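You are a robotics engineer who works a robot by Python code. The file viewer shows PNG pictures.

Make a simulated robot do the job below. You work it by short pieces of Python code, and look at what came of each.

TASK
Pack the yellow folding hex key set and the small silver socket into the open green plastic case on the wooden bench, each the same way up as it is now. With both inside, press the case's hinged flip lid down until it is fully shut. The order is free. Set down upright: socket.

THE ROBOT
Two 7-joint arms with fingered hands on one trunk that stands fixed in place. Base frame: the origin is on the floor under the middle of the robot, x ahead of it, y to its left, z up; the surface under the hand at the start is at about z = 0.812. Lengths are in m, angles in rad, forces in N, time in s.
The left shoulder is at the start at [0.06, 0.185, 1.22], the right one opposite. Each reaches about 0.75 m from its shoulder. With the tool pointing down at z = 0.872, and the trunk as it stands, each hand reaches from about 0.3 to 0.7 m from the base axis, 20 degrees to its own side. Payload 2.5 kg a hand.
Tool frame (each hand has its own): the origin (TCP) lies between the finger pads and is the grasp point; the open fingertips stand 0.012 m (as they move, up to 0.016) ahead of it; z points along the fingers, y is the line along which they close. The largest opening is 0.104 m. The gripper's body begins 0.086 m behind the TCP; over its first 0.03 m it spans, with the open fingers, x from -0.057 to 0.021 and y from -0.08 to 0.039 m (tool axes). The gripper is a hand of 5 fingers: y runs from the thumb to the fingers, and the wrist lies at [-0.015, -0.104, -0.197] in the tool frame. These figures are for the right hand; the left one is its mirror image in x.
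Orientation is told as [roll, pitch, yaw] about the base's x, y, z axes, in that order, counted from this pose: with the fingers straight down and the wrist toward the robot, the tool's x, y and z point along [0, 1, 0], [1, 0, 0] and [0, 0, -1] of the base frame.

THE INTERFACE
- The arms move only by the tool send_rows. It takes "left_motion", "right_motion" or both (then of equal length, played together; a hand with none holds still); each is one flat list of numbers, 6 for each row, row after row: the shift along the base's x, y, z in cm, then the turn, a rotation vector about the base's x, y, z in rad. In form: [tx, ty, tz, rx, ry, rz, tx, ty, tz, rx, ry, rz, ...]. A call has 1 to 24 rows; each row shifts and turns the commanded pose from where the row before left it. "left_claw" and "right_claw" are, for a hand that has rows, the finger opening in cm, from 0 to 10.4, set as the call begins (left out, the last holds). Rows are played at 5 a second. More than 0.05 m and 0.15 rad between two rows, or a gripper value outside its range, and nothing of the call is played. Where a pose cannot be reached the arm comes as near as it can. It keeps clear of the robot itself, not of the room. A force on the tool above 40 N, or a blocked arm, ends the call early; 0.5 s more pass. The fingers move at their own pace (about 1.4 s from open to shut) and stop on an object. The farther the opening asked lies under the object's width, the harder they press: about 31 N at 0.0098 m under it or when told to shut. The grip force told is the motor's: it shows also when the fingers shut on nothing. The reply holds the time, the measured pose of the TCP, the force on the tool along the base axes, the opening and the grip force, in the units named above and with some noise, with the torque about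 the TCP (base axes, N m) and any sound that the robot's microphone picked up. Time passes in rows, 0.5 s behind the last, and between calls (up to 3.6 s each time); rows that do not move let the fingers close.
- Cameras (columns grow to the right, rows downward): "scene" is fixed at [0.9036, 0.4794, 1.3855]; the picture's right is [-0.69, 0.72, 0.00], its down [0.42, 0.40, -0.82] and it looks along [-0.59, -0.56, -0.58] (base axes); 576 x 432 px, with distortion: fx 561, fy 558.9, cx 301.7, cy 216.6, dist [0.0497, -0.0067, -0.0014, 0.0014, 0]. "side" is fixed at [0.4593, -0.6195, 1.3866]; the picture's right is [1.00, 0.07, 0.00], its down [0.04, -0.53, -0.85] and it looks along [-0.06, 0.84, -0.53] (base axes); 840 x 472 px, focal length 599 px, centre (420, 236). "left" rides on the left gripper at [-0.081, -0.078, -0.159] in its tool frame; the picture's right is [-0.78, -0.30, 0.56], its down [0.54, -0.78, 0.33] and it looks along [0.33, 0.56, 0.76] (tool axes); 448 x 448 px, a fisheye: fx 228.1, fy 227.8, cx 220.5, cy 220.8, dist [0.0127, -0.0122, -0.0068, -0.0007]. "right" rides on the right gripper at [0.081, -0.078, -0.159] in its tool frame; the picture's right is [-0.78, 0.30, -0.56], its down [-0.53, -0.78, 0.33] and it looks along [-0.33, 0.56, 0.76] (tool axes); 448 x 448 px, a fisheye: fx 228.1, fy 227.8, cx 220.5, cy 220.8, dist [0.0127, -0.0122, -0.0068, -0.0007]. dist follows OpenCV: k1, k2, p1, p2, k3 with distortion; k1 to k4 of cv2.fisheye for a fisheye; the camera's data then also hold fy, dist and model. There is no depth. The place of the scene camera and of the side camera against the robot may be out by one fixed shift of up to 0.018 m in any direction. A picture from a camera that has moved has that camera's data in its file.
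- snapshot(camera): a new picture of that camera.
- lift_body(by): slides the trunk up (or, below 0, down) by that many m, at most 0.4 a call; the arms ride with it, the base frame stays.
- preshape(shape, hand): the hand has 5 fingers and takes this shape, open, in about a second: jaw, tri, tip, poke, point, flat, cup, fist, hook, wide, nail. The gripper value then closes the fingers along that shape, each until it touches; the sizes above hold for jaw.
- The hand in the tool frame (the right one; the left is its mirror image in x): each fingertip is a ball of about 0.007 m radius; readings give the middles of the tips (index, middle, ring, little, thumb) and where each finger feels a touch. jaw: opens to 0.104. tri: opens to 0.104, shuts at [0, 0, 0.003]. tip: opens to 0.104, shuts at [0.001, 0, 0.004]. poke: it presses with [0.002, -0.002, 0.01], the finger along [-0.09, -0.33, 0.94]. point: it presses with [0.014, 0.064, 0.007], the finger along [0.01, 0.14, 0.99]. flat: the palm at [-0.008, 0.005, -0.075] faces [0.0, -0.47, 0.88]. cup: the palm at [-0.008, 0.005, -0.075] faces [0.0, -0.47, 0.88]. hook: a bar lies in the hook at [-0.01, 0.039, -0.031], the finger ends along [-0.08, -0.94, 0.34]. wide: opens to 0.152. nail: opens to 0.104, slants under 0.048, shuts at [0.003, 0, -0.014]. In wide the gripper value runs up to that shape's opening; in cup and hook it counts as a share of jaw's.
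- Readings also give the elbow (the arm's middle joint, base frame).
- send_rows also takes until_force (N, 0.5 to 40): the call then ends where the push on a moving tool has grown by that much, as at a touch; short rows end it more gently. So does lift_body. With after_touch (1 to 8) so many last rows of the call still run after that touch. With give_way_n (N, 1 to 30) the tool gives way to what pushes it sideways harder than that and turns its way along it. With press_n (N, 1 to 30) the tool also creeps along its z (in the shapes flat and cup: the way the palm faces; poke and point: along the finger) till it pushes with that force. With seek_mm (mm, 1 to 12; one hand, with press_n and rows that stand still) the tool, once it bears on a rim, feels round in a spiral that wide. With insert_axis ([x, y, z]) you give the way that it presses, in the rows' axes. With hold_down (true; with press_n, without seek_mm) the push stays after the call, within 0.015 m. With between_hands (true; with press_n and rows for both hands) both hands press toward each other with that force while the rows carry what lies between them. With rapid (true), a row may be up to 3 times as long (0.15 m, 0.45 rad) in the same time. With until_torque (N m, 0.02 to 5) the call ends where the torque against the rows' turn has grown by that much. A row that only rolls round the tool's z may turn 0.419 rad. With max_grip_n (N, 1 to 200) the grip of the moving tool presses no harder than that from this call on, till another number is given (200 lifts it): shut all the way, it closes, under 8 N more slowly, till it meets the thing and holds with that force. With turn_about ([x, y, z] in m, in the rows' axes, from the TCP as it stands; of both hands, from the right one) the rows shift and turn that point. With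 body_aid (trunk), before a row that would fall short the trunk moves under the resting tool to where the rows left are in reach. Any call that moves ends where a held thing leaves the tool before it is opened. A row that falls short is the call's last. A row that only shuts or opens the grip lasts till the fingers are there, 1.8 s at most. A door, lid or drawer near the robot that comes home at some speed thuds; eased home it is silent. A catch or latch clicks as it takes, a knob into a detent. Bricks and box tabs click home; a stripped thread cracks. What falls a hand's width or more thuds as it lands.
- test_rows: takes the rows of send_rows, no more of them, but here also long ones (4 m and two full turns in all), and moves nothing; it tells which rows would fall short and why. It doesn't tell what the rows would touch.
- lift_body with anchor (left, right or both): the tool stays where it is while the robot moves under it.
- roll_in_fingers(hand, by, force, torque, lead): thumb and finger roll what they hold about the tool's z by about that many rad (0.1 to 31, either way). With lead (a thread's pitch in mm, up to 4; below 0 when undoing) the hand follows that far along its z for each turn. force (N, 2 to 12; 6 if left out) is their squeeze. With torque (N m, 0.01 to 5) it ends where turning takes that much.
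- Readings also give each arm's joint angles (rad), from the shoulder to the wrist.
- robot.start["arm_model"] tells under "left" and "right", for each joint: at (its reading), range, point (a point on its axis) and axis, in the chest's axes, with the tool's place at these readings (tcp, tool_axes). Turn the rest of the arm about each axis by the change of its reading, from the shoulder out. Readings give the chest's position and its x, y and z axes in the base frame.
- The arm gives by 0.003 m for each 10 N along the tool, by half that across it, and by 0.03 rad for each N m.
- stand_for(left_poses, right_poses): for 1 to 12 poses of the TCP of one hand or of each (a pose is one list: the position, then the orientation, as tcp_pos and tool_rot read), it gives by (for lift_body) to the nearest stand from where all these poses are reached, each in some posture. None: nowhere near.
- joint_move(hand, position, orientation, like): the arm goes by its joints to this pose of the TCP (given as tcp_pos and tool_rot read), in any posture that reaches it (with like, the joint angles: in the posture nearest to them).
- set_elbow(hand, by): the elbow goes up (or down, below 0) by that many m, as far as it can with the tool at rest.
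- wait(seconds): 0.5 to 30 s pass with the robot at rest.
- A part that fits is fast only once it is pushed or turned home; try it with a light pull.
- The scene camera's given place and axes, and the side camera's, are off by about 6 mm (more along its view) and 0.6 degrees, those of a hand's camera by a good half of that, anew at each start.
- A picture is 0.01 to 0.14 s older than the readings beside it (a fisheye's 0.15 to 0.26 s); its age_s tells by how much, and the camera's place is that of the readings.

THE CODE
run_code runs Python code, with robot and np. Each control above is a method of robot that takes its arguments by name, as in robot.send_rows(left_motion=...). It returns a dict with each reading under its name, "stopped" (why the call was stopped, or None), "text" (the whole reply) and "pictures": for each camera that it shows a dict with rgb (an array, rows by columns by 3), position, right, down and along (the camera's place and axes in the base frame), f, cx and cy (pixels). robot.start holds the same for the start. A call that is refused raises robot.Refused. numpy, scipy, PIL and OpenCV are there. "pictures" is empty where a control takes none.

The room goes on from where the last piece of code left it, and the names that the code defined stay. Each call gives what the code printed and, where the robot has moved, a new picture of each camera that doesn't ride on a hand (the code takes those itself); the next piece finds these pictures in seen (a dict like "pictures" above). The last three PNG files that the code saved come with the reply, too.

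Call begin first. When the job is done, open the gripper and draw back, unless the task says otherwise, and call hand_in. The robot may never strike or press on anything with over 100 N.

Request:
begin()

```text
The code runs in /workdir/runs/start0.
t: 0.0
left_tcp_pos: [0.3895, 0.2197, 1.1499]
left_tool_rot: [-0.001, 0.0, 0.002]
left_wrist_force: [-0.2, -0.9, 0.0]
left_ft_torque: [-0.01, 0.03, -0.01]
left_width: 0.1034
left_finger_force: 0.2
left_shape: jaw
left_fingertips: [[-0.0063, 0.0584, 0.0026], [0.0111, 0.0591, 0.0044], [0.0282, 0.0607, -0.0001], [0.0428, 0.0578, -0.0188], [-0.0005, -0.0589, 0.0014]]
left_joint angles: [-0.208, 2.056, 0.595, 2.265, 1.618, -1.131, 1.014]
left_elbow: [0.1061, 0.4188, 1.3488]
right_tcp_pos: [0.4829, -0.0711, 1.1428]
right_tool_rot: [-0.002, 0.001, -0.001]
right_wrist_force: [-0.2, -1.0, -0.8]
right_ft_torque: [-0.01, -0.02, -0.02]
right_width: 0.1035
right_finger_force: 0.1
right_shape: jaw
right_fingertips: [[0.0053, 0.0582, 0.003], [-0.0109, 0.0591, 0.0045], [-0.027, 0.059, 0.0004], [-0.0436, 0.0578, -0.0194], [0.0007, -0.0591, 0.0016]]
right_joint angles: [1.653, 0.553, -1.211, 1.831, -2.023, 1.721, -1.986]
right_elbow: [0.2977, -0.3111, 1.2459]
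trunk travel left (down, up): [-0.775, 0.075]
chest position: [0.0036, 0.0007, 1.2198]
chest axes: [[1.0, -0.0002, -0.0034], [0.0002, 1.0, -0.0008], [0.0034, 0.0008, 1.0]]
at 0 s; pictures: scene, side
```

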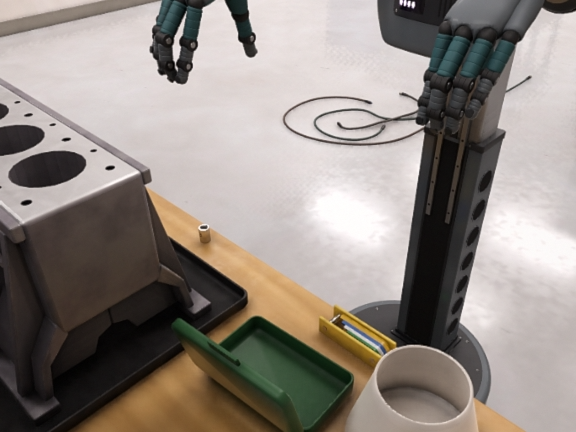

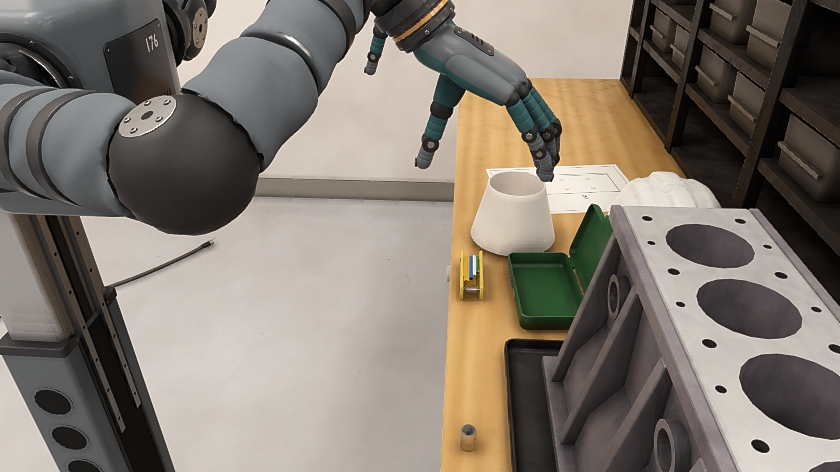

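```python
import numpy as np, cv2
from PIL import Image
print(robot.start.keys())
for k,v in robot.start['pictures'].items():
    print(k,{a:(b if a!='rgb' else b.shape) for a,b in v.items()})
print(robot.start['arm_model'])
def save(name, rgb, scale=1, box=None):
    im=Image.fromarray(np.asarray(rgb).astype(np.uint8))
    if box: im=im.crop(box)
    if scale!=1: im=im.resize((int(im.width*scale),int(im.height*scale)),Image.LANCZOS)
    im.save(name)
L=robot.snapshot(camera='left'); R=robot.snapshot(camera='right')
print(L.keys())
print(L['text'])
for k,v in L['pictures'].items():
    print(k,{a:(b if a!='rgb' else b.shape) for a,b in v.items()})
save('l.png',L['pictures']['left']['rgb'],2)
save('r.png',R['pictures']['right']['rgb'],2)
```

```text
dict_keys(['stopped', 'text', 't', 'left_tcp_pos', 'left_tool_rot', 'left_wrist_force', 'left_ft_torque', 'left_width', 'left_finger_force', 'left_shape', 'left_fingertips', 'left_joint angles', 'left_elbow', 'right_tcp_pos', 'right_tool_rot', 'right_wrist_force', 'right_ft_torque', 'right_width', 'right_finger_force', 'right_shape', 'right_fingertips', 'right_joint angles', 'right_elbow', 'trunk travel left (down, up)', 'chest position', 'chest axes', 'pictures', 'arm_model'])
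scene {'position': array([0.9036, 0.4794, 1.3855]), 'right': array([-0.6918,  0.7221,  0.    ]), 'down': array([ 0.4168,  0.3993, -0.8166]), 'along': array([-0.5897, -0.5649, -0.5772]), 'f': 561.0, 'cx': 301.7, 'cy': 216.6, 'fy': 558.9, 'dist': array([ 0.0497, -0.0067, -0.0014,  0.0014,  0.    ]), 'model': 'radial', 'age_s': 0.057, 'rgb': (432, 576, 3)}
right {'position': array([0.4055, 0.0104, 1.3032]), 'right': array([ 0.2965, -0.7751,  0.5579]), 'down': array([-0.7763, -0.5359, -0.3319]), 'along': array([ 0.5562, -0.3348, -0.7606]), 'f': 228.1, 'cx': 220.5, 'cy': 220.8, 'fy': 227.8, 'dist': array([ 0.0127, -0.0122, -0.0068, -0.0007]), 'model': 'fisheye', 'age_s': 0.217, 'rgb': (448, 448, 3)}
left {'position': array([0.3099, 0.1368, 1.3077]), 'right': array([-0.2955, -0.7766, -0.5564]), 'down': array([-0.7784,  0.5333, -0.331 ]), 'along': array([ 0.5538,  0.3353, -0.7622]), 'f': 228.1, 'cx': 220.5, 'cy': 220.8, 'fy': 227.8, 'dist': array([ 0.0127, -0.0122, -0.0068, -0.0007]), 'model': 'fisheye', 'age_s': 0.24, 'rgb': (448, 448, 3)}
side {'position': array([ 0.4593, -0.6195,  1.3866]), 'right': array([0.9977, 0.0681, 0.    ]), 'down': array([ 0.0362, -0.5309, -0.8467]), 'along': array([-0.0576,  0.8447, -0.5321]), 'f': 598.7, 'cx': 420.0, 'cy': 236.0, 'age_s': 0.118, 'rgb': (472, 840, 3)}
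{'left': {'at': [-0.20717, 2.0553, 0.59533, 2.26509, 1.61757, -1.13132, 1.01316], 'range': [[-1.15192, 2.96706], [-0.40143, 2.56563], [-2.56563, 2.56563], [0.03491, 2.51327], [-2.86234, 2.86234], [-2.00713, 2.00713], [-3.00197, 3.00197]], 'point': [[0.0559, 0.1238, 0.0003], [0.0559, 0.184, 0.0003], [0.0635, 0.2556, 0.0373], [0.0996, 0.4176, 0.13], [0.1649, 0.3653, 0.1372], [0.2759, 0.2323, 0.1289], [0.3093, 0.2324, 0.0852]], 'axis': [[0.0, -1.0, -0.0008], [0.9793, 0.0002, -0.2025], [-0.0943, -0.8845, -0.4569], [0.4008, 0.3864, -0.8307], [-0.64, 0.7669, 0.0479], [-0.6735, -0.53, -0.5153], [-0.607, -0.0013, 0.7947]], 'slides': [False, False, False, False, False, False, False], 'tcp': [0.3816, 0.2175, -0.0677], 'tool_axes': [[-0.0015, 1.0, 0.0005], [1.0, 0.0015, 0.0065], [0.0065, 0.0005, -1.0]]}, 'right': {'at': [1.65335, 0.55344, -1.21161, 1.83102, -2.02319, 1.72089, -1.98549], 'range': [[-1.15192, 2.96706], [-0.40143, 2.56563], [-2.56563, 2.56563], [0.03491, 2.51327], [-2.86234, 2.86234], [-2.00713, 2.00713], [-3.00197, 3.00197]], 'point': [[0.0559, -0.1258, 0.0001], [0.0559, -0.186, 0.0], [0.1245, -0.2286, 0.0059], [0.2939, -0.312, 0.0274], [0.3312, -0.2443, 0.0603], [0.3704, -0.0874, 0.123], [0.4038, -0.0874, 0.0792]], 'axis': [[0.0, -1.0, -0.0008], [0.0858, 0.0008, -0.9963], [0.8476, -0.5257, 0.0725], [-0.2644, -0.2998, 0.9166], [0.2265, 0.9046, 0.3612], [-0.7275, 0.4037, -0.5547], [0.6064, 0.0003, -0.7951]], 'slides': [False, False, False, False, False, False, False], 'tcp': [0.476, -0.0723, -0.0737], 'tool_axes': [[0.0005, 1.0, 0.0007], [1.0, -0.0005, 0.0058], [0.0058, 0.0007, -1.0]]}}
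dict_keys(['stopped', 'text', 'taken', 'pictures'])
taken
left {'position': array([0.3099, 0.1368, 1.3077]), 'right': array([-0.2955, -0.7766, -0.5564]), 'down': array([-0.7784,  0.5333, -0.331 ]), 'along': array([ 0.5538,  0.3353, -0.7622]), 'f': 228.1, 'cx': 220.5, 'cy': 220.8, 'fy': 227.8, 'dist': array([ 0.0127, -0.0122, -0.0068, -0.0007]), 'model': 'fisheye', 'age_s': 0.24, 'rgb': (448, 448, 3)}
at 0 s; pictures: l.png, r.png
```

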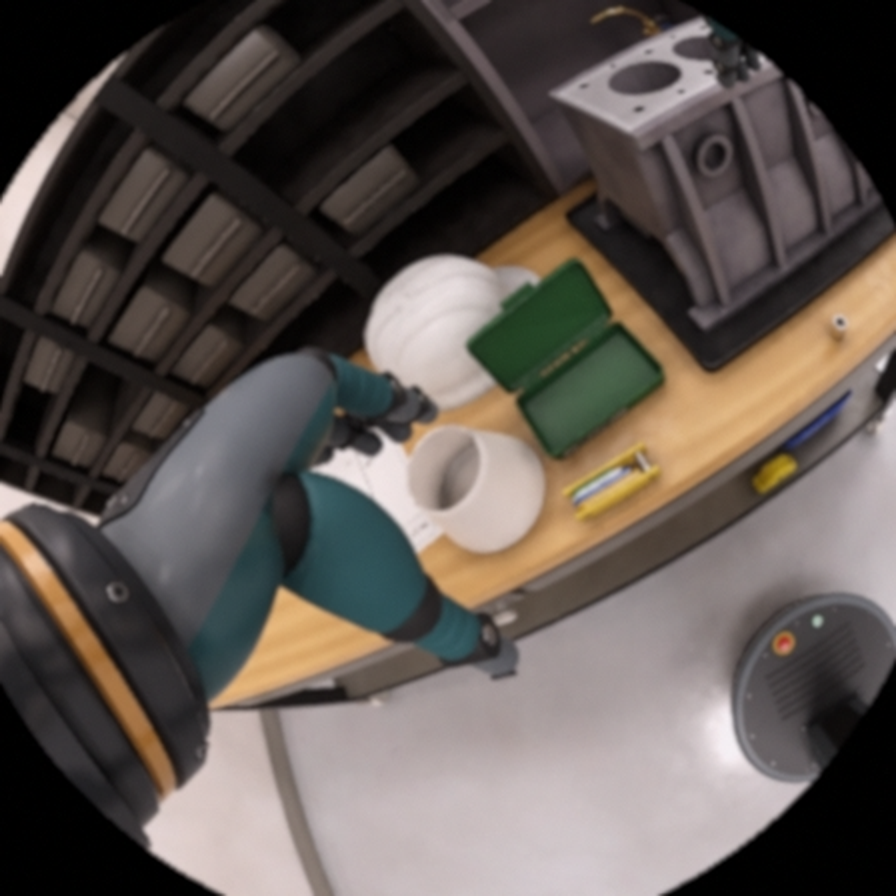

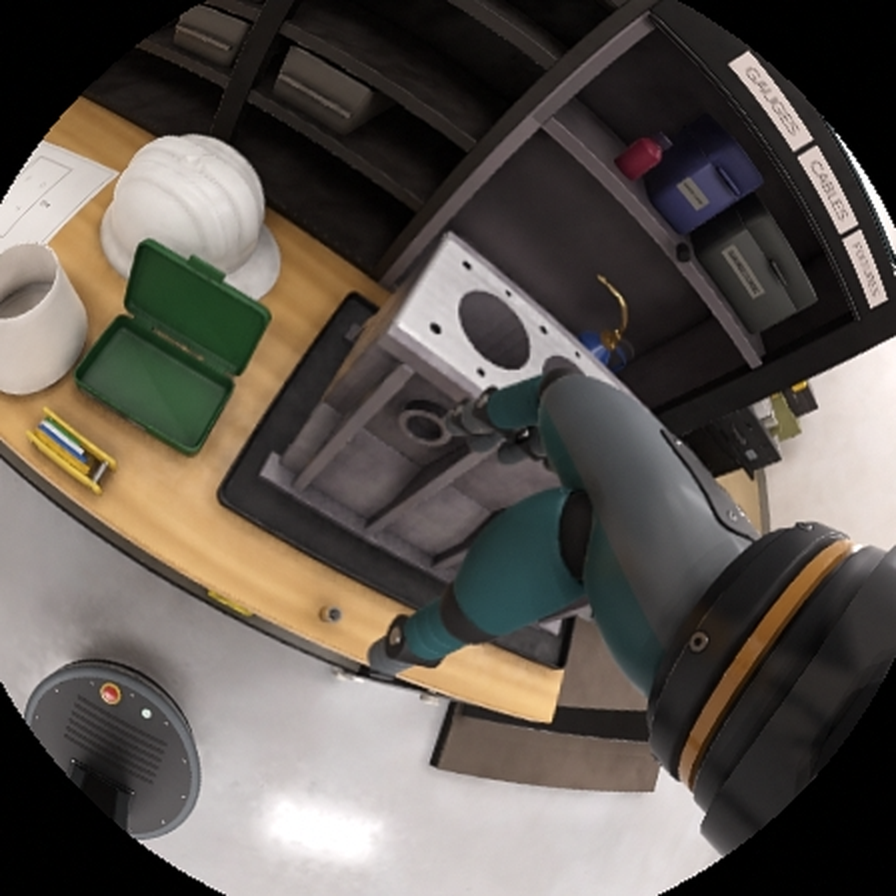

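```python
P0=robot.start['pictures']
save('a.png',P0['scene']['rgb'],4,(150,270,450,432))
save('b.png',P0['side']['rgb'],5,(440,160,660,350))
save('c.png',P0['side']['rgb'],8,(430,400,530,472))
```

```text
at 0 s; pictures: a.png, b.png, c.png
```

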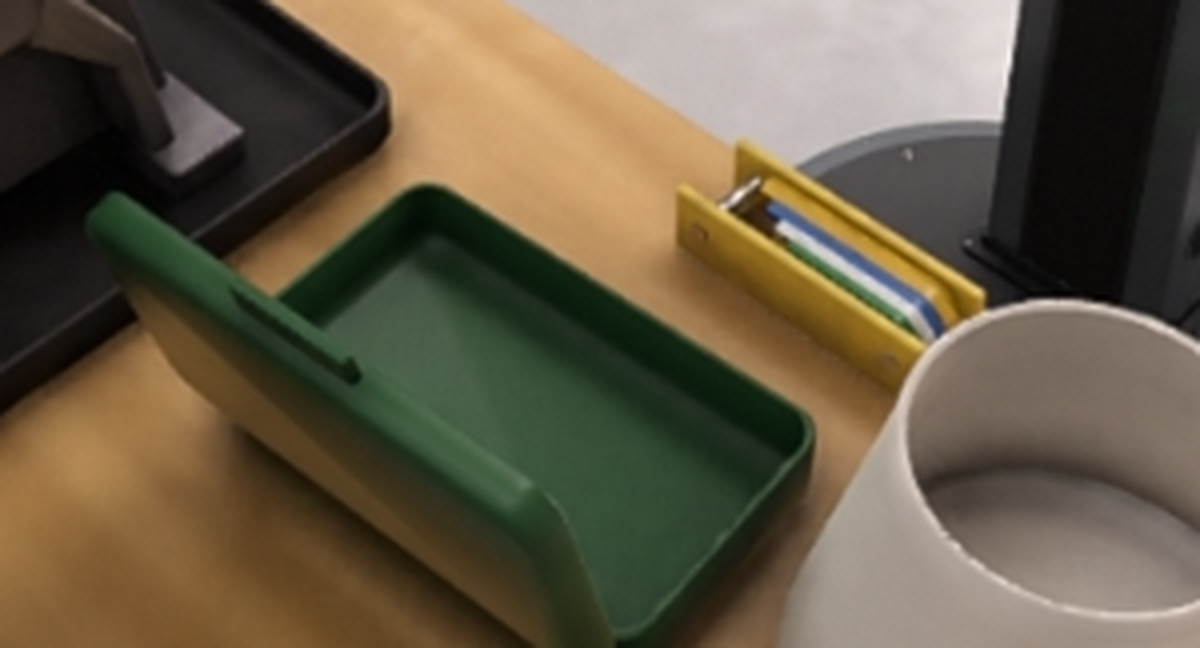

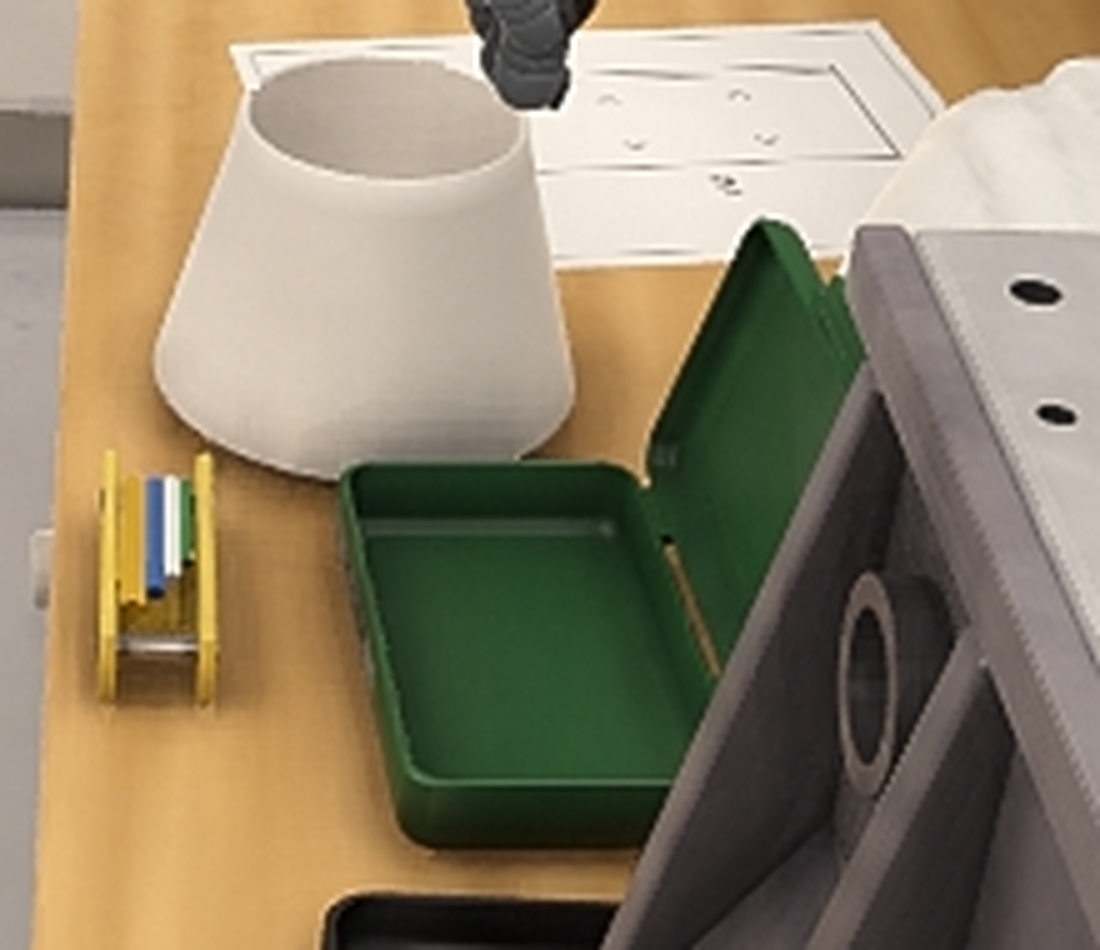

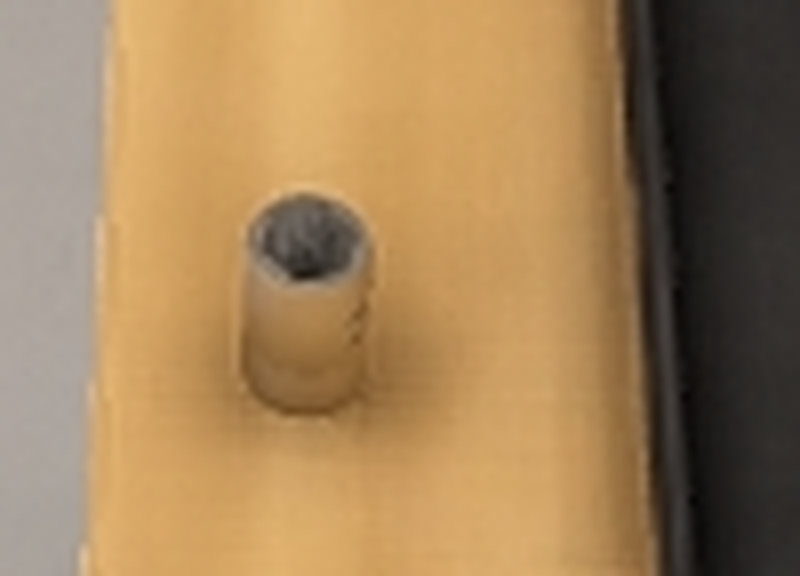

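```python
def ray(c,u,v):
    fx=c['f']; fy=c.get('fy',fx)
    K=np.array([[fx,0,c['cx']],[0,fy,c['cy']],[0,0,1.]])
    p=np.array([[[u,v]]],float)
    if c.get('model')=='fisheye':
        xd=(u-c['cx'])/fx; yd=(v-c['cy'])/fy
        td=np.hypot(xd,yd); k=c['dist']; t=td
        for i in range(20):
            t=td/(1+k[0]*t**2+k[1]*t**4+k[2]*t**6+k[3]*t**8)
        d=np.array([np.sin(t)*xd/max(td,1e-9),np.sin(t)*yd/max(td,1e-9),np.cos(t)])
    elif c.get('model')=='radial':
        q=cv2.undistortPoints(p,K,np.array(c['dist']))[0,0]; d=np.array([q[0],q[1],1])
    else:
        d=np.array([(u-c['cx'])/fx,(v-c['cy'])/fy,1])
    w=d[0]*np.array(c['right'])+d[1]*np.array(c['down'])+d[2]*np.array(c['along'])
    return np.array(c['position']),w/np.linalg.norm(w)
def proj(c,P):
    P=np.asarray(P,float)-c['position']
    x,y,z=P@c['right'],P@c['down'],P@c['along']
    fx=c['f']; fy=c.get('fy',fx)
    if c.get('model')=='fisheye':
        r=np.hypot(x,y); t=np.arctan2(r,z); k=c['dist']
        td=t*(1+k[0]*t**2+k[1]*t**4+k[2]*t**6+k[3]*t**8)
        return np.stack([c['cx']+fx*td*x/r,c['cy']+fy*td*y/r],-1)
    x=x/z;y=y/z
    if c.get('model')=='radial':
        k1,k2,p1,p2,k3=c['dist']; r2=x*x+y*y; s=1+k1*r2+k2*r2**2+k3*r2**3
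        x,y=x*s+2*p1*x*y+p2*(r2+2*x*x), y*s+p1*(r2+2*y*y)+2*p2*x*y
    return np.stack([c['cx']+fx*x,c['cy']+fy*y],-1)
def onz(c,u,v,z):
    o,d=ray(c,u,v); return o+d*(z-o[2])/d[2]
def tri(*obs):
    A=np.zeros((3,3));b=np.zeros(3);rs=[ray(*o) for o in obs]
    for o,d in rs:
        M=np.eye(3)-np.outer(d,d);A+=M;b+=M@o
    p=np.linalg.solve(A,b)
    return p,[np.linalg.norm((np.eye(3)-np.outer(d,d))@(p-o)) for o,d in rs]
np.set_printoptions(precision=4,suppress=True)
S=P0['scene'];D=P0['side'];Lc=P0['left'];Rc=P0['right']
a=lambda x,y:(S,150+x/4-0.5,270+y/4-.5)
b=lambda x,y:(D,440+x/5-.5,160+y/5-.5)
l=lambda x,y:(Lc,x/2-.5,y/2-.5)
r=lambda x,y:(Rc,x/2-.5,y/2-.5)
print('socket top',tri((S,204,227),(D,430+308/8-.5,400+238/8-.5),l(840,322),r(336,615)))
print('socket top',tri((S,204,227),(D,430+308/8-.5,400+238/8-.5)))
print('hex near -y top',tri(a(742,143),b(106,640)))
print('hex far -y top',tri(a(684,187),b(207,640)))
print('hex near +y top',tri(a(983,292),b(110,455)))
print('case near -y',tri(a(425,183),b(412,780)))
print('case near +y',tri(a(815,420),b(345,468)))
print('lid +y',tri(a(540,492),b(765,220)))
for nm,p in dict(sock=(D,430+305/8,400+385/8),hexb1=b(106,700),hexb2=b(207,700),case=b(420,845),vase=b(365,480)).items():
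    print(nm,onz(*p,0.812))
```

```text
socket top (array([ 0.4802, -0.1538,  0.8372]), [np.float64(0.0037224947929067535), np.float64(0.003167099714117782), np.float64(0.002607413191513204), np.float64(0.00262821721622959)])
socket top (array([ 0.4796, -0.1539,  0.8365]), [np.float64(0.003383242037732402), np.float64(0.0033832420377324403)])
hex near -y top (array([0.4677, 0.1203, 0.833 ]), [np.float64(0.004702677934942107), np.float64(0.004702677934941983)])
hex far -y top (array([0.4983, 0.1207, 0.8342]), [np.float64(0.004829697329731093), np.float64(0.004829697329731214)])
hex near +y top (array([0.4675, 0.2215, 0.8348]), [np.float64(0.005276187696375751), np.float64(0.005276187696375874)])
case near -y (array([0.5565, 0.056 , 0.8346]), [np.float64(0.0036388598645551934), np.float64(0.00363885986455512)])
case near +y (array([0.5451, 0.2157, 0.8365]), [np.float64(0.005218399599090689), np.float64(0.005218399599090576)])
lid +y (array([0.6695, 0.2253, 0.9293]), [np.float64(0.005428116177293881), np.float64(0.0054281161772939965)])
sock [ 0.4838 -0.1623  0.812 ]
hexb1 [0.4723 0.1132 0.812 ]
hexb2 [0.5034 0.1153 0.812 ]
case [0.5637 0.0518 0.812 ]
vase [0.5596 0.2408 0.812 ]
at 0 s; pictures: none, as the robot has not moved
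```

```python
print('engine corner front +y',tri((S,148,170),(D,612,207),l(634,135),r(385,343)))
print('engine corner back +y',tri((D,750,209),l(553,95),r(449,233)))
print('vase top',tri((S,424,386),(D,516,183),l(445,470)))
print('tray corner',tri((S,246,294),(D,506,342),l(712,368),r(220,497)))
print('helmet top',tri((D,667,178),l(440,300),r(190,175)))
print('lid -y corner',tri(a(105,197),l(578,262),r(268,313)))
print('lid +y corner',tri(a(540,492),b(765,220),l(470,345),r(145,242)))
for p in [(442,470),(450,280),(457,100)]: print('edge',onz(D,*p,0.812))
save('a.png',S['rgb'],2); save('b.png',D['rgb'],1.6)
```

```text
engine corner front +y (array([ 0.6302, -0.0274,  1.0641]), [np.float64(0.004036196065574032), np.float64(0.0033464396831611584), np.float64(0.008812973296948336), np.float64(0.004820649166886565)])
engine corner back +y (array([ 0.7812, -0.0266,  1.0684]), [np.float64(0.004741766405756515), np.float64(0.0044360255220673205), np.float64(0.004176410428727364)])
vase top (array([0.5594, 0.3153, 0.9172]), [np.float64(0.004008767106728579), np.float64(0.0044114140788046275), np.float64(0.0016588898651365442)])
tray corner (array([0.533 , 0.0095, 0.827 ]), [np.float64(0.0037073974613235647), np.float64(0.004015665331474456), np.float64(0.0022838348348573727), np.float64(0.004035193944206611)])
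helmet top (array([0.7709, 0.2406, 0.9545]), [np.float64(0.019704233928262045), np.float64(0.018645214210132526), np.float64(0.01174889272647165)])
lid -y corner (array([0.6813, 0.071 , 0.9349]), [np.float64(0.002154740401225747), np.float64(0.0028629618273158957), np.float64(0.0026127074881029345)])
lid +y corner (array([0.6714, 0.2259, 0.932 ]), [np.float64(0.006203408823456729), np.float64(0.005697760718166095), np.float64(0.0029568291801436203), np.float64(0.0014728442258022162)])
edge [ 0.4548 -0.1936  0.812 ]
edge [0.4545 0.1627 0.812 ]
edge [0.4523 1.0201 0.812 ]
at 0 s; pictures: a.png, b.png
```

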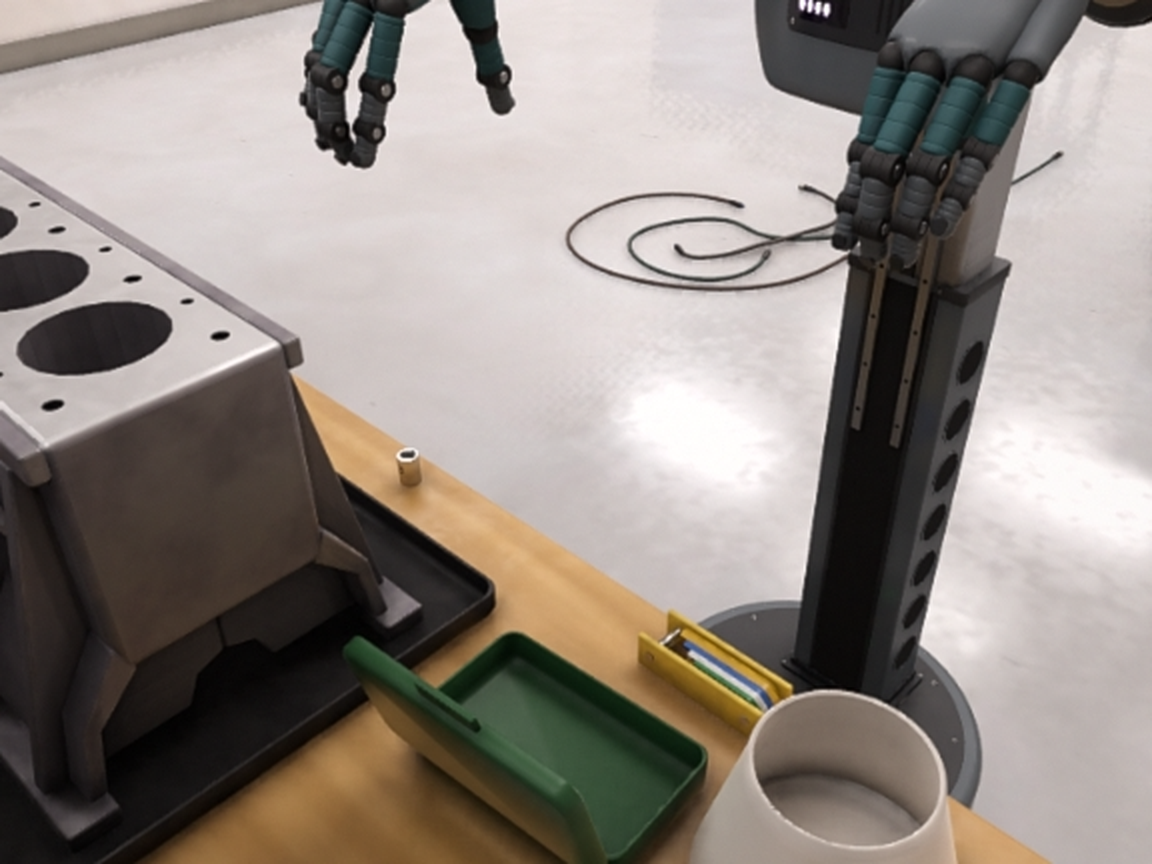

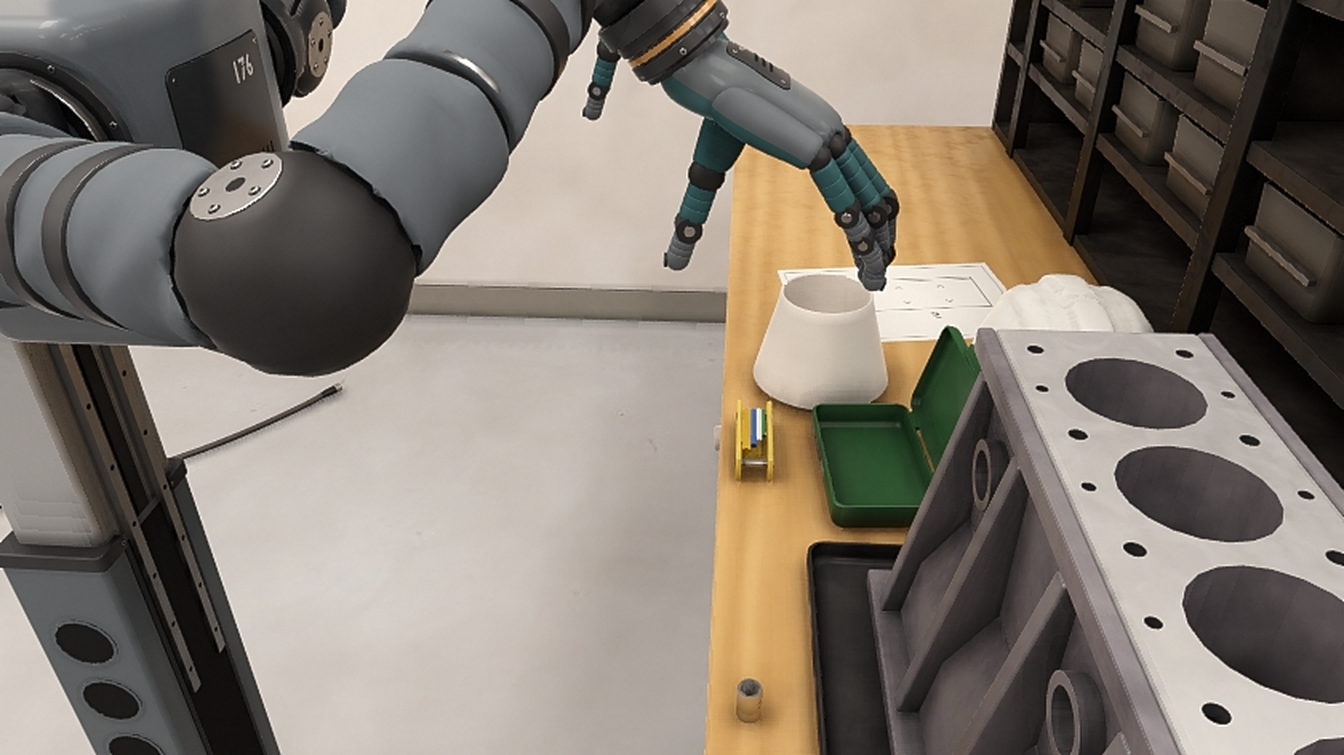

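```python
from scipy.spatial.transform import Rotation as Rot
R0=np.array([[0,1,0],[1,0,0],[0,0,-1.]]).T
st=dict(robot.start)
def upd(r):
    global st
    for k,v in r.items():
        if k!='pictures': st[k]=v
    return r
def pose(h): return np.array(st[h+'_tcp_pos']),np.array(st[h+'_tool_rot'])
def Rm(rpy): return Rot.from_euler('xyz',rpy)
def rows_to(h,p=None,rpy=None,step=0.03,astep=0.1,n=None):
    p0,r0=pose(h)
    p=p0 if p is None else np.array(p,float); rpy=r0 if rpy is None else np.array(rpy,float)
    rv=(Rm(rpy)*Rm(r0).inv()).as_rotvec()
    d=p-p0
    if n is None: n=int(max(1,np.ceil(np.linalg.norm(d)/step),np.ceil(np.linalg.norm(rv)/astep)))
    return [list(d*100/n)+list(rv/n)]*n
def flat(rows): return [float(x) for r in rows for x in r]
def show(h):
    print(h,'t',st['t'],'pos',np.array(st[h+'_tcp_pos']),'rot',np.array(st[h+'_tool_rot']),'F',st[h+'_wrist_force'],'T',st[h+'_ft_torque'],'w',st[h+'_width'],'gf',st[h+'_finger_force'],'stopped',st['stopped'])
def extra(r):
    for ln in r['text'].split('\n'):
        k=ln.split(':')[0]
        if not any(k.endswith(s) for s in ['tcp_pos','tool_rot','wrist_force','ft_torque','width','finger_force','shape','fingertips','joint angles','elbow','chest position','chest axes','(down, up)']) and k!='t': print('   >',ln)
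def send(h,rows,claw=None,**kw):
    a={h+'_motion':flat(rows)}
    if claw is not None: a[h+'_claw']=claw
    r=upd(robot.send_rows(**a,**kw)); show(h); extra(r); return r
def go(h,p=None,rpy=None,claw=None,step=0.03,astep=0.1,hold=0,**kw):
    rows=rows_to(h,p,rpy,step,astep)+[[0]*6]*hold
    while rows:
        r=send(h,rows[:24],claw,**kw); rows=rows[24:]
        if r['stopped']: break
    return r
def test(h,p,rpy):
    r=robot.test_rows(**{h+'_motion':flat(rows_to(h,p,rpy,0.045,0.14))}); print(r['text']); return r
def snap(c): return robot.snapshot(camera=c)['pictures'][c]
test('right',[0.45,-0.19,0.98],[0,0,0])
test('left',[0.47,0.17,0.98],[0,0,0])
```

```text
every row is in reach
right fingertips at the last pose, as now bent (base frame): [[0.507, -0.184, 0.978], [0.508, -0.201, 0.977], [0.508, -0.218, 0.981], [0.506, -0.233, 1.0], [0.39, -0.19, 0.979]]
every row is in reach
left fingertips at the last pose, as now bent (base frame): [[0.526, 0.163, 0.977], [0.528, 0.18, 0.976], [0.529, 0.197, 0.98], [0.525, 0.212, 0.999], [0.409, 0.169, 0.978]]
at 0 s; pictures: scene, side
```

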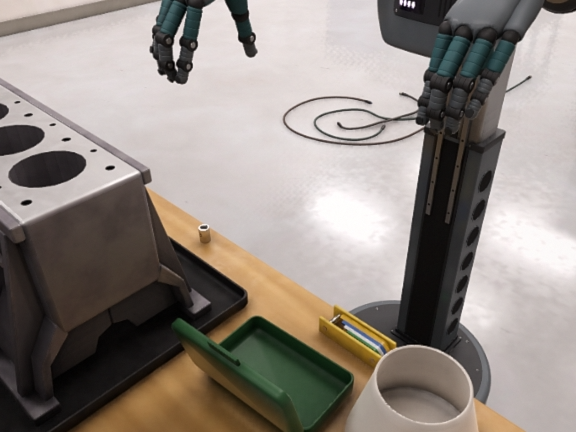

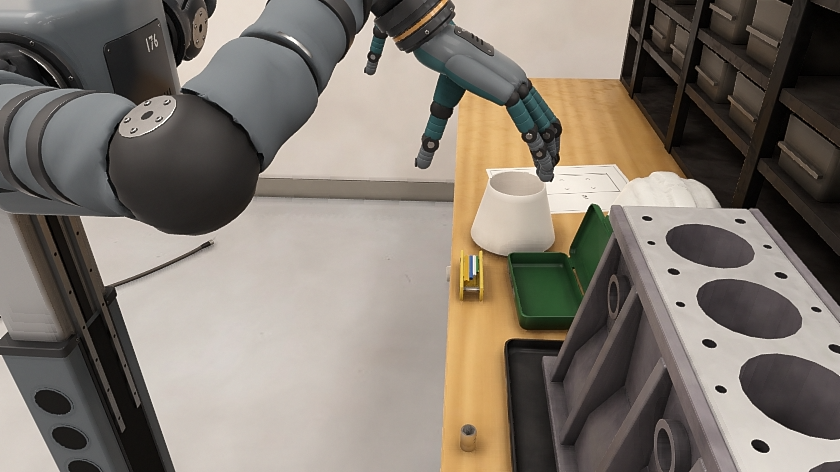

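```python
go('right',[0.44,-0.19,0.98],[0,0,0],hold=2)
go('left',[0.47,0.17,0.98],[0,0,0],hold=2)
print(st['left_elbow'],st['right_elbow'],st['left_joint angles'],st['right_joint angles'],st['chest position'])
L1=snap('left');R1=snap('right')
save('l.png',L1['rgb'],2);save('r.png',R1['rgb'],2)
```

```text
right t 2.7 pos [ 0.44   -0.1915  0.9803] rot [-0.002  0.001 -0.001] F [-0.2, -0.2, -0.1] T [0.01, 0.01, 0.01] w 0.1035 gf 0.0 stopped None
   > left_mean force: [-0.18, 0.02, -0.25]
   > right_mean force: [0.02, -0.11, -0.21]
   > right joints allow a turn about the tool's z of: [5.411, -0.524]
left t 5.6 pos [0.468  0.1697 0.9808] rot [-0.001  0.002  0.002] F [-0.2, -0.4, 0.0] T [0.02, 0.0, -0.01] w 0.1037 gf 0.1 stopped None
   > left_mean force: [0.15, -0.11, 0.01]
   > right_mean force: [-0.1, 0.04, 0.1]
   > left joints allow a turn about the tool's z of: [0.524, -0.524]
[0.2396, 0.3568, 1.3293] [0.1897, -0.4189, 1.1792] [-0.955, 2.412, 0.62, 2.068, 0.937, -0.775, 1.627] [1.227, 1.115, -1.346, 2.196, -2.323, 1.288, -2.0] [0.0055, 0.0, 1.2201]
at 6 s; pictures: scene, side, l.png, r.png
```

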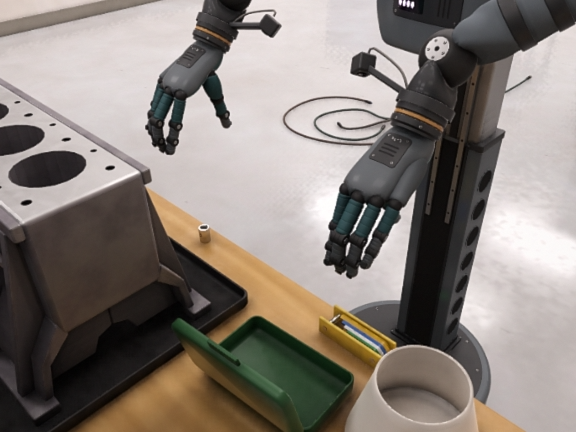

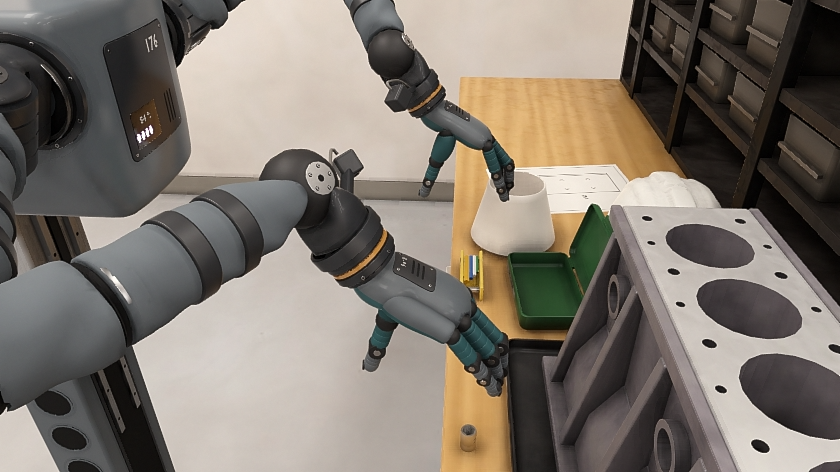

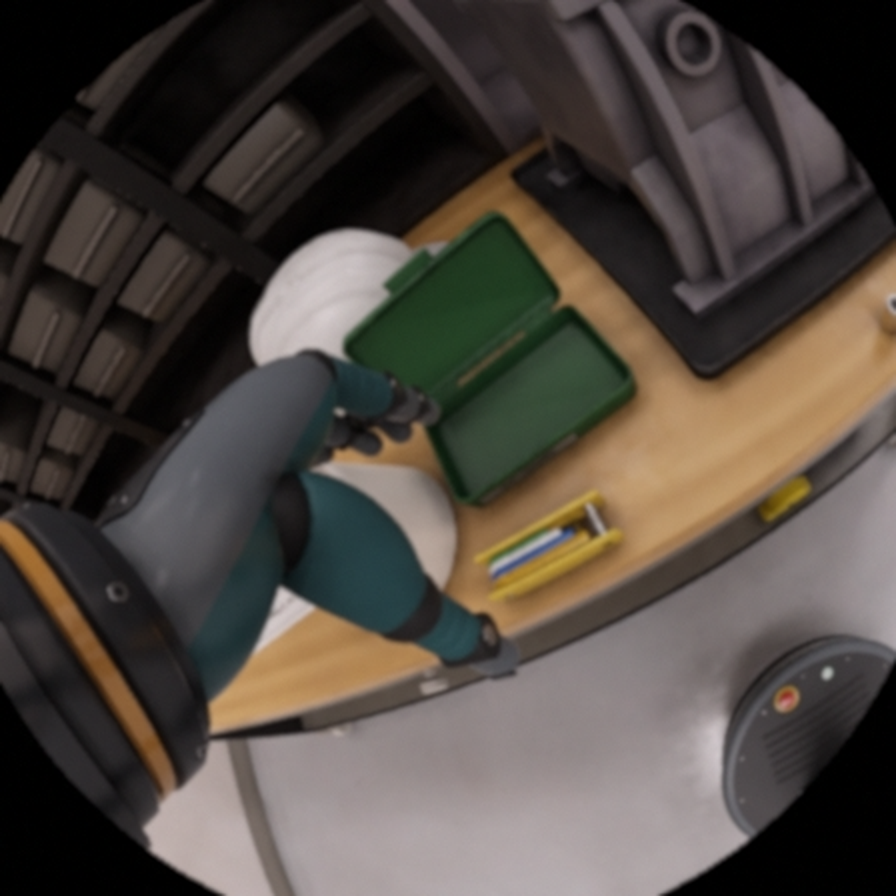

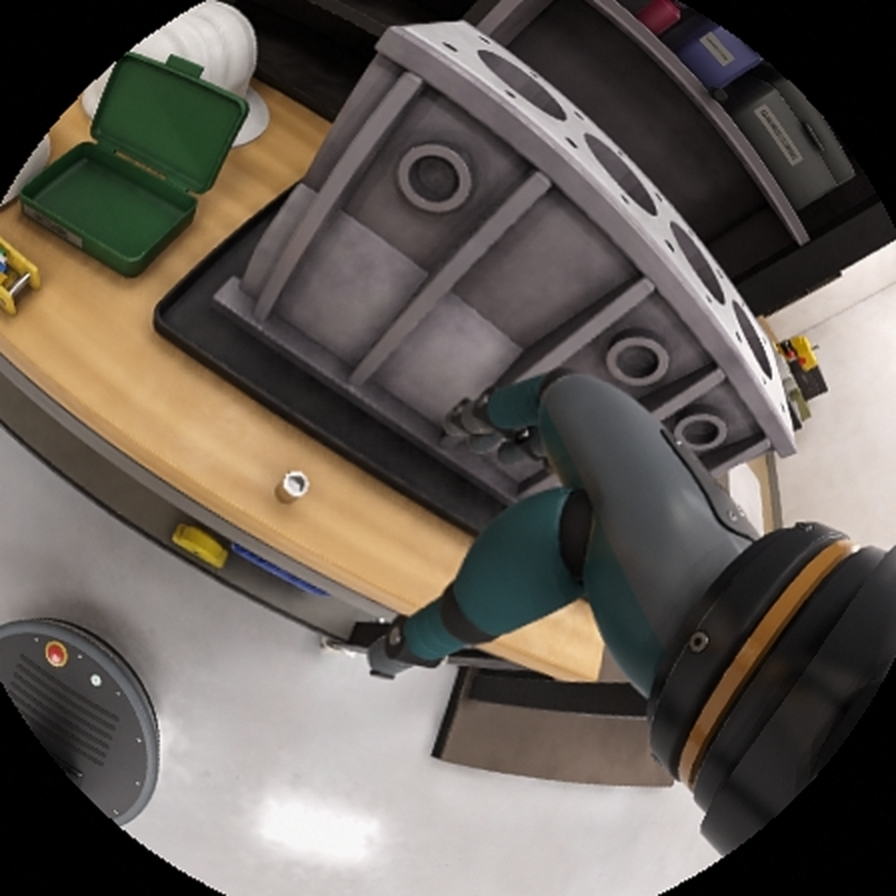

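```python
from PIL import ImageDraw
def ortho(c,z,xr,yr,res=0.0004,grid=0.02):
    # picture: up = +x, left = +y
    xs=np.arange(xr[1],xr[0],-res); ys=np.arange(yr[1],yr[0],-res)
    X,Y=np.meshgrid(xs,ys,indexing='ij')
    uv=proj(c,np.stack([X,Y,np.full_like(X,z)],-1)).astype(np.float32)
    im=cv2.remap(np.ascontiguousarray(c['rgb']).astype(np.uint8),uv[...,0],uv[...,1],cv2.INTER_CUBIC)
    im=Image.fromarray(im); d=ImageDraw.Draw(im,'RGBA')
    if grid:
        for x in np.arange(np.ceil(xr[0]/grid)*grid,xr[1],grid):
            v=(xr[1]-x)/res; d.line([(0,v),(im.width,v)],fill=(255,255,255,70)); d.text((2,v),'%.2f'%x,fill=(255,0,0,255))
        for y in np.arange(np.ceil(yr[0]/grid)*grid,yr[1],grid):
            u=(yr[1]-y)/res; d.line([(u,0),(u,im.height)],fill=(255,255,255,70)); d.text((u,2),'%.2f'%y,fill=(255,0,0,255))
    return im
def hcat(ims,name):
    W=sum(i.width for i in ims);H=max(i.height for i in ims)
    o=Image.new('RGB',(W,H));x=0
    for i in ims:o.paste(i,(x,0));x+=i.width
    o.save(name)
xr=(0.44,0.68);yr=(0.02,0.26)
hcat([ortho(c,0.837,xr,yr) for c in (L1,Rc)],'a.png')
hcat([ortho(c,0.837,xr,yr) for c in (S,D)],'b.png')
hcat([ortho(c,0.837,xr,yr) for c in (Lc,R1)],'c.png')
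```

```text
at 6 s; pictures: a.png, b.png, c.png
```

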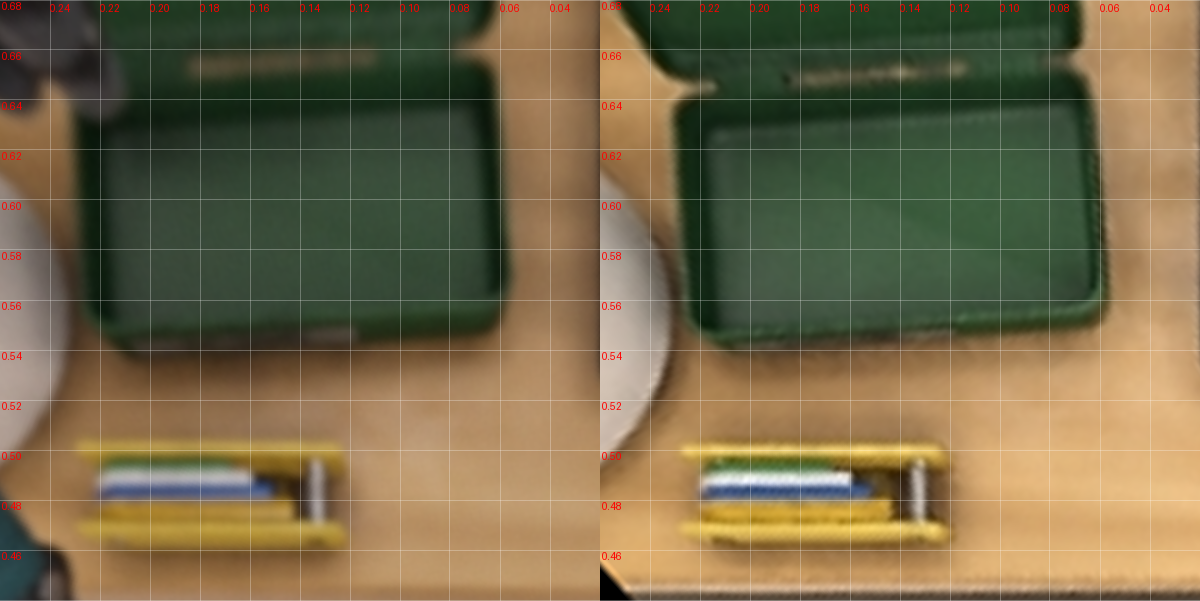

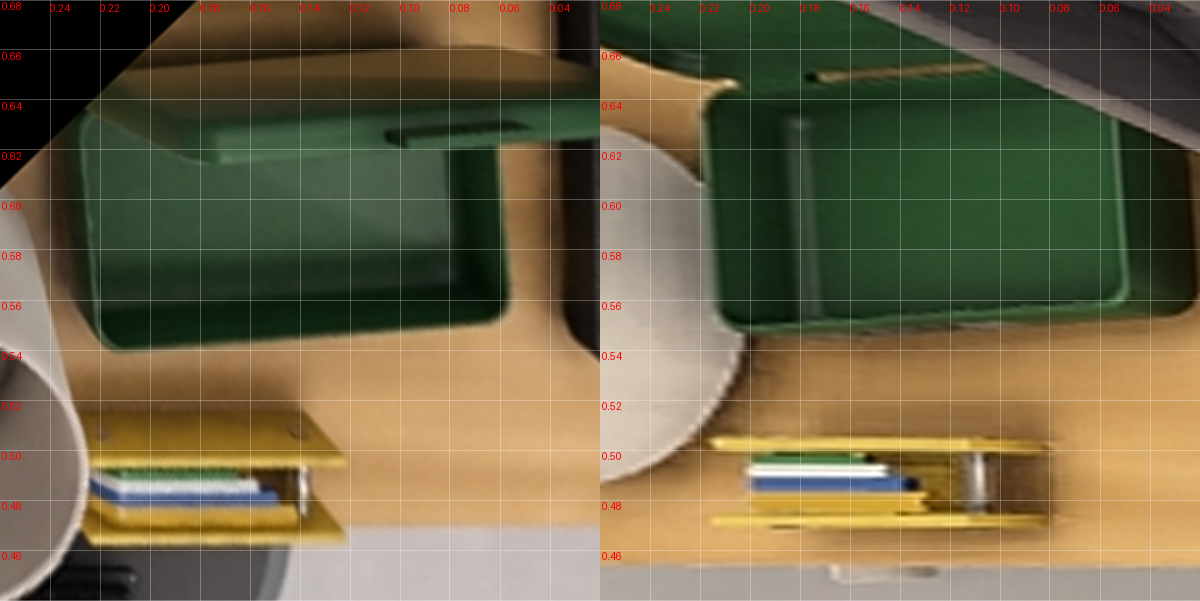

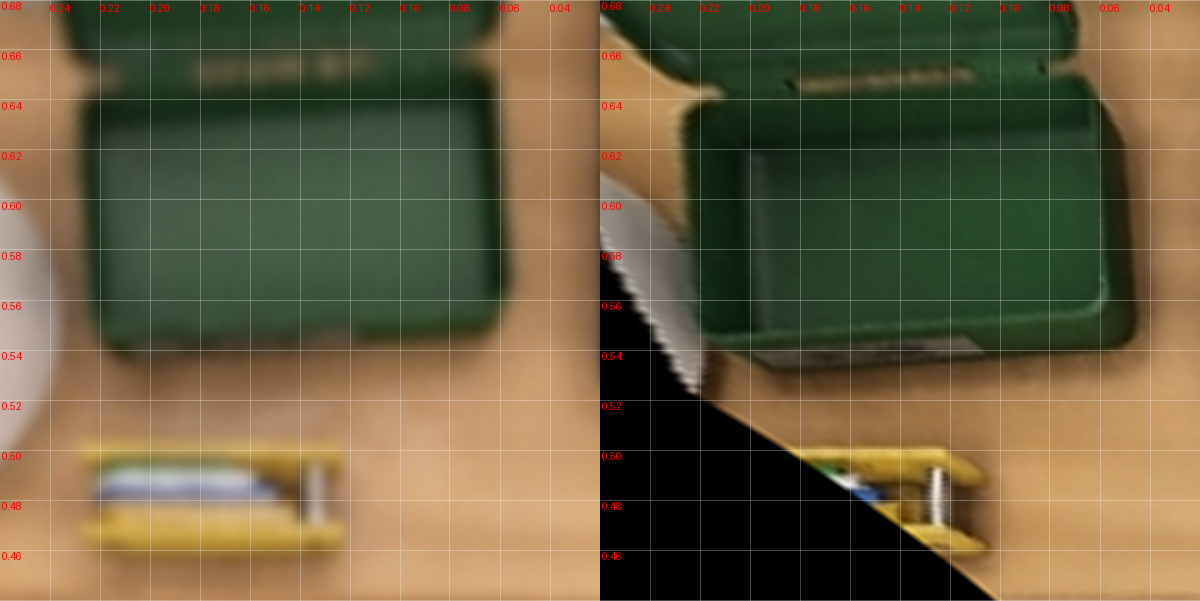

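```python
upd(robot.preshape(shape='tip',hand='right')); print(st['right_fingertips'])
upd(robot.preshape(shape='tri',hand='left')); print(st['left_fingertips'])
send('right',[[0]*6]*6,claw=3.0); print(st['right_fingertips'])
send('left',[[0]*6]*6,claw=5.2); print(st['left_fingertips'])
D2=snap('side');S2=snap('scene')
save('a.png',D2['rgb'],3,(320,60,620,420)); save('b.png',S2['rgb'],3,(120,20,460,300))
hcat([Image.fromarray(snap(c)['rgb']).resize((700,700),Image.LANCZOS) for c in ('left','right')],'c.png')
```

```text
[[0.0006, 0.0574, 0.0029], [-0.0093, -0.0026, -0.0447], [-0.0248, -0.007, -0.0528], [-0.0377, -0.0086, -0.0564], [0.0007, -0.0591, 0.0016]]
[[-0.009, 0.0578, 0.0024], [0.0091, 0.0591, 0.004], [0.0254, -0.0066, -0.0528], [0.0369, -0.0085, -0.0571], [-0.0005, -0.0589, 0.0014]]
right t 10.2 pos [ 0.44   -0.1919  0.9801] rot [ 0.     0.001 -0.001] F [0.5, -0.5, 0.5] T [0.04, 0.03, 0.03] w 0.0295 gf 0.0 stopped None
   > left_mean force: [0.01, -0.03, 0.12]
   > right_mean force: [0.01, -0.09, -0.15]
   > right joints allow a turn about the tool's z of: [5.411, -0.524]
[[-0.0002, 0.0225, 0.0045], [-0.0091, -0.0031, -0.0473], [-0.0254, -0.0062, -0.0557], [-0.0377, -0.0075, -0.0617], [0.0002, -0.0224, 0.0033]]
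left t 12.6 pos [0.468  0.1696 0.9809] rot [-0.001  0.002  0.002] F [0.7, -0.2, 0.6] T [0.0, 0.0, -0.01] w 0.0516 gf 0.0 stopped None
   > left_mean force: [-0.09, -0.04, -0.04]
   > right_mean force: [-0.04, 0.04, 0.02]
   > left joints allow a turn about the tool's z of: [0.524, -0.524]
[[-0.0091, 0.0329, 0.0041], [0.0095, 0.0326, 0.0035], [0.0254, -0.0065, -0.0547], [0.0366, -0.008, -0.0615], [0.0, -0.0331, 0.0029]]
at 13 s; pictures: scene, side, a.png, b.png, c.png
```

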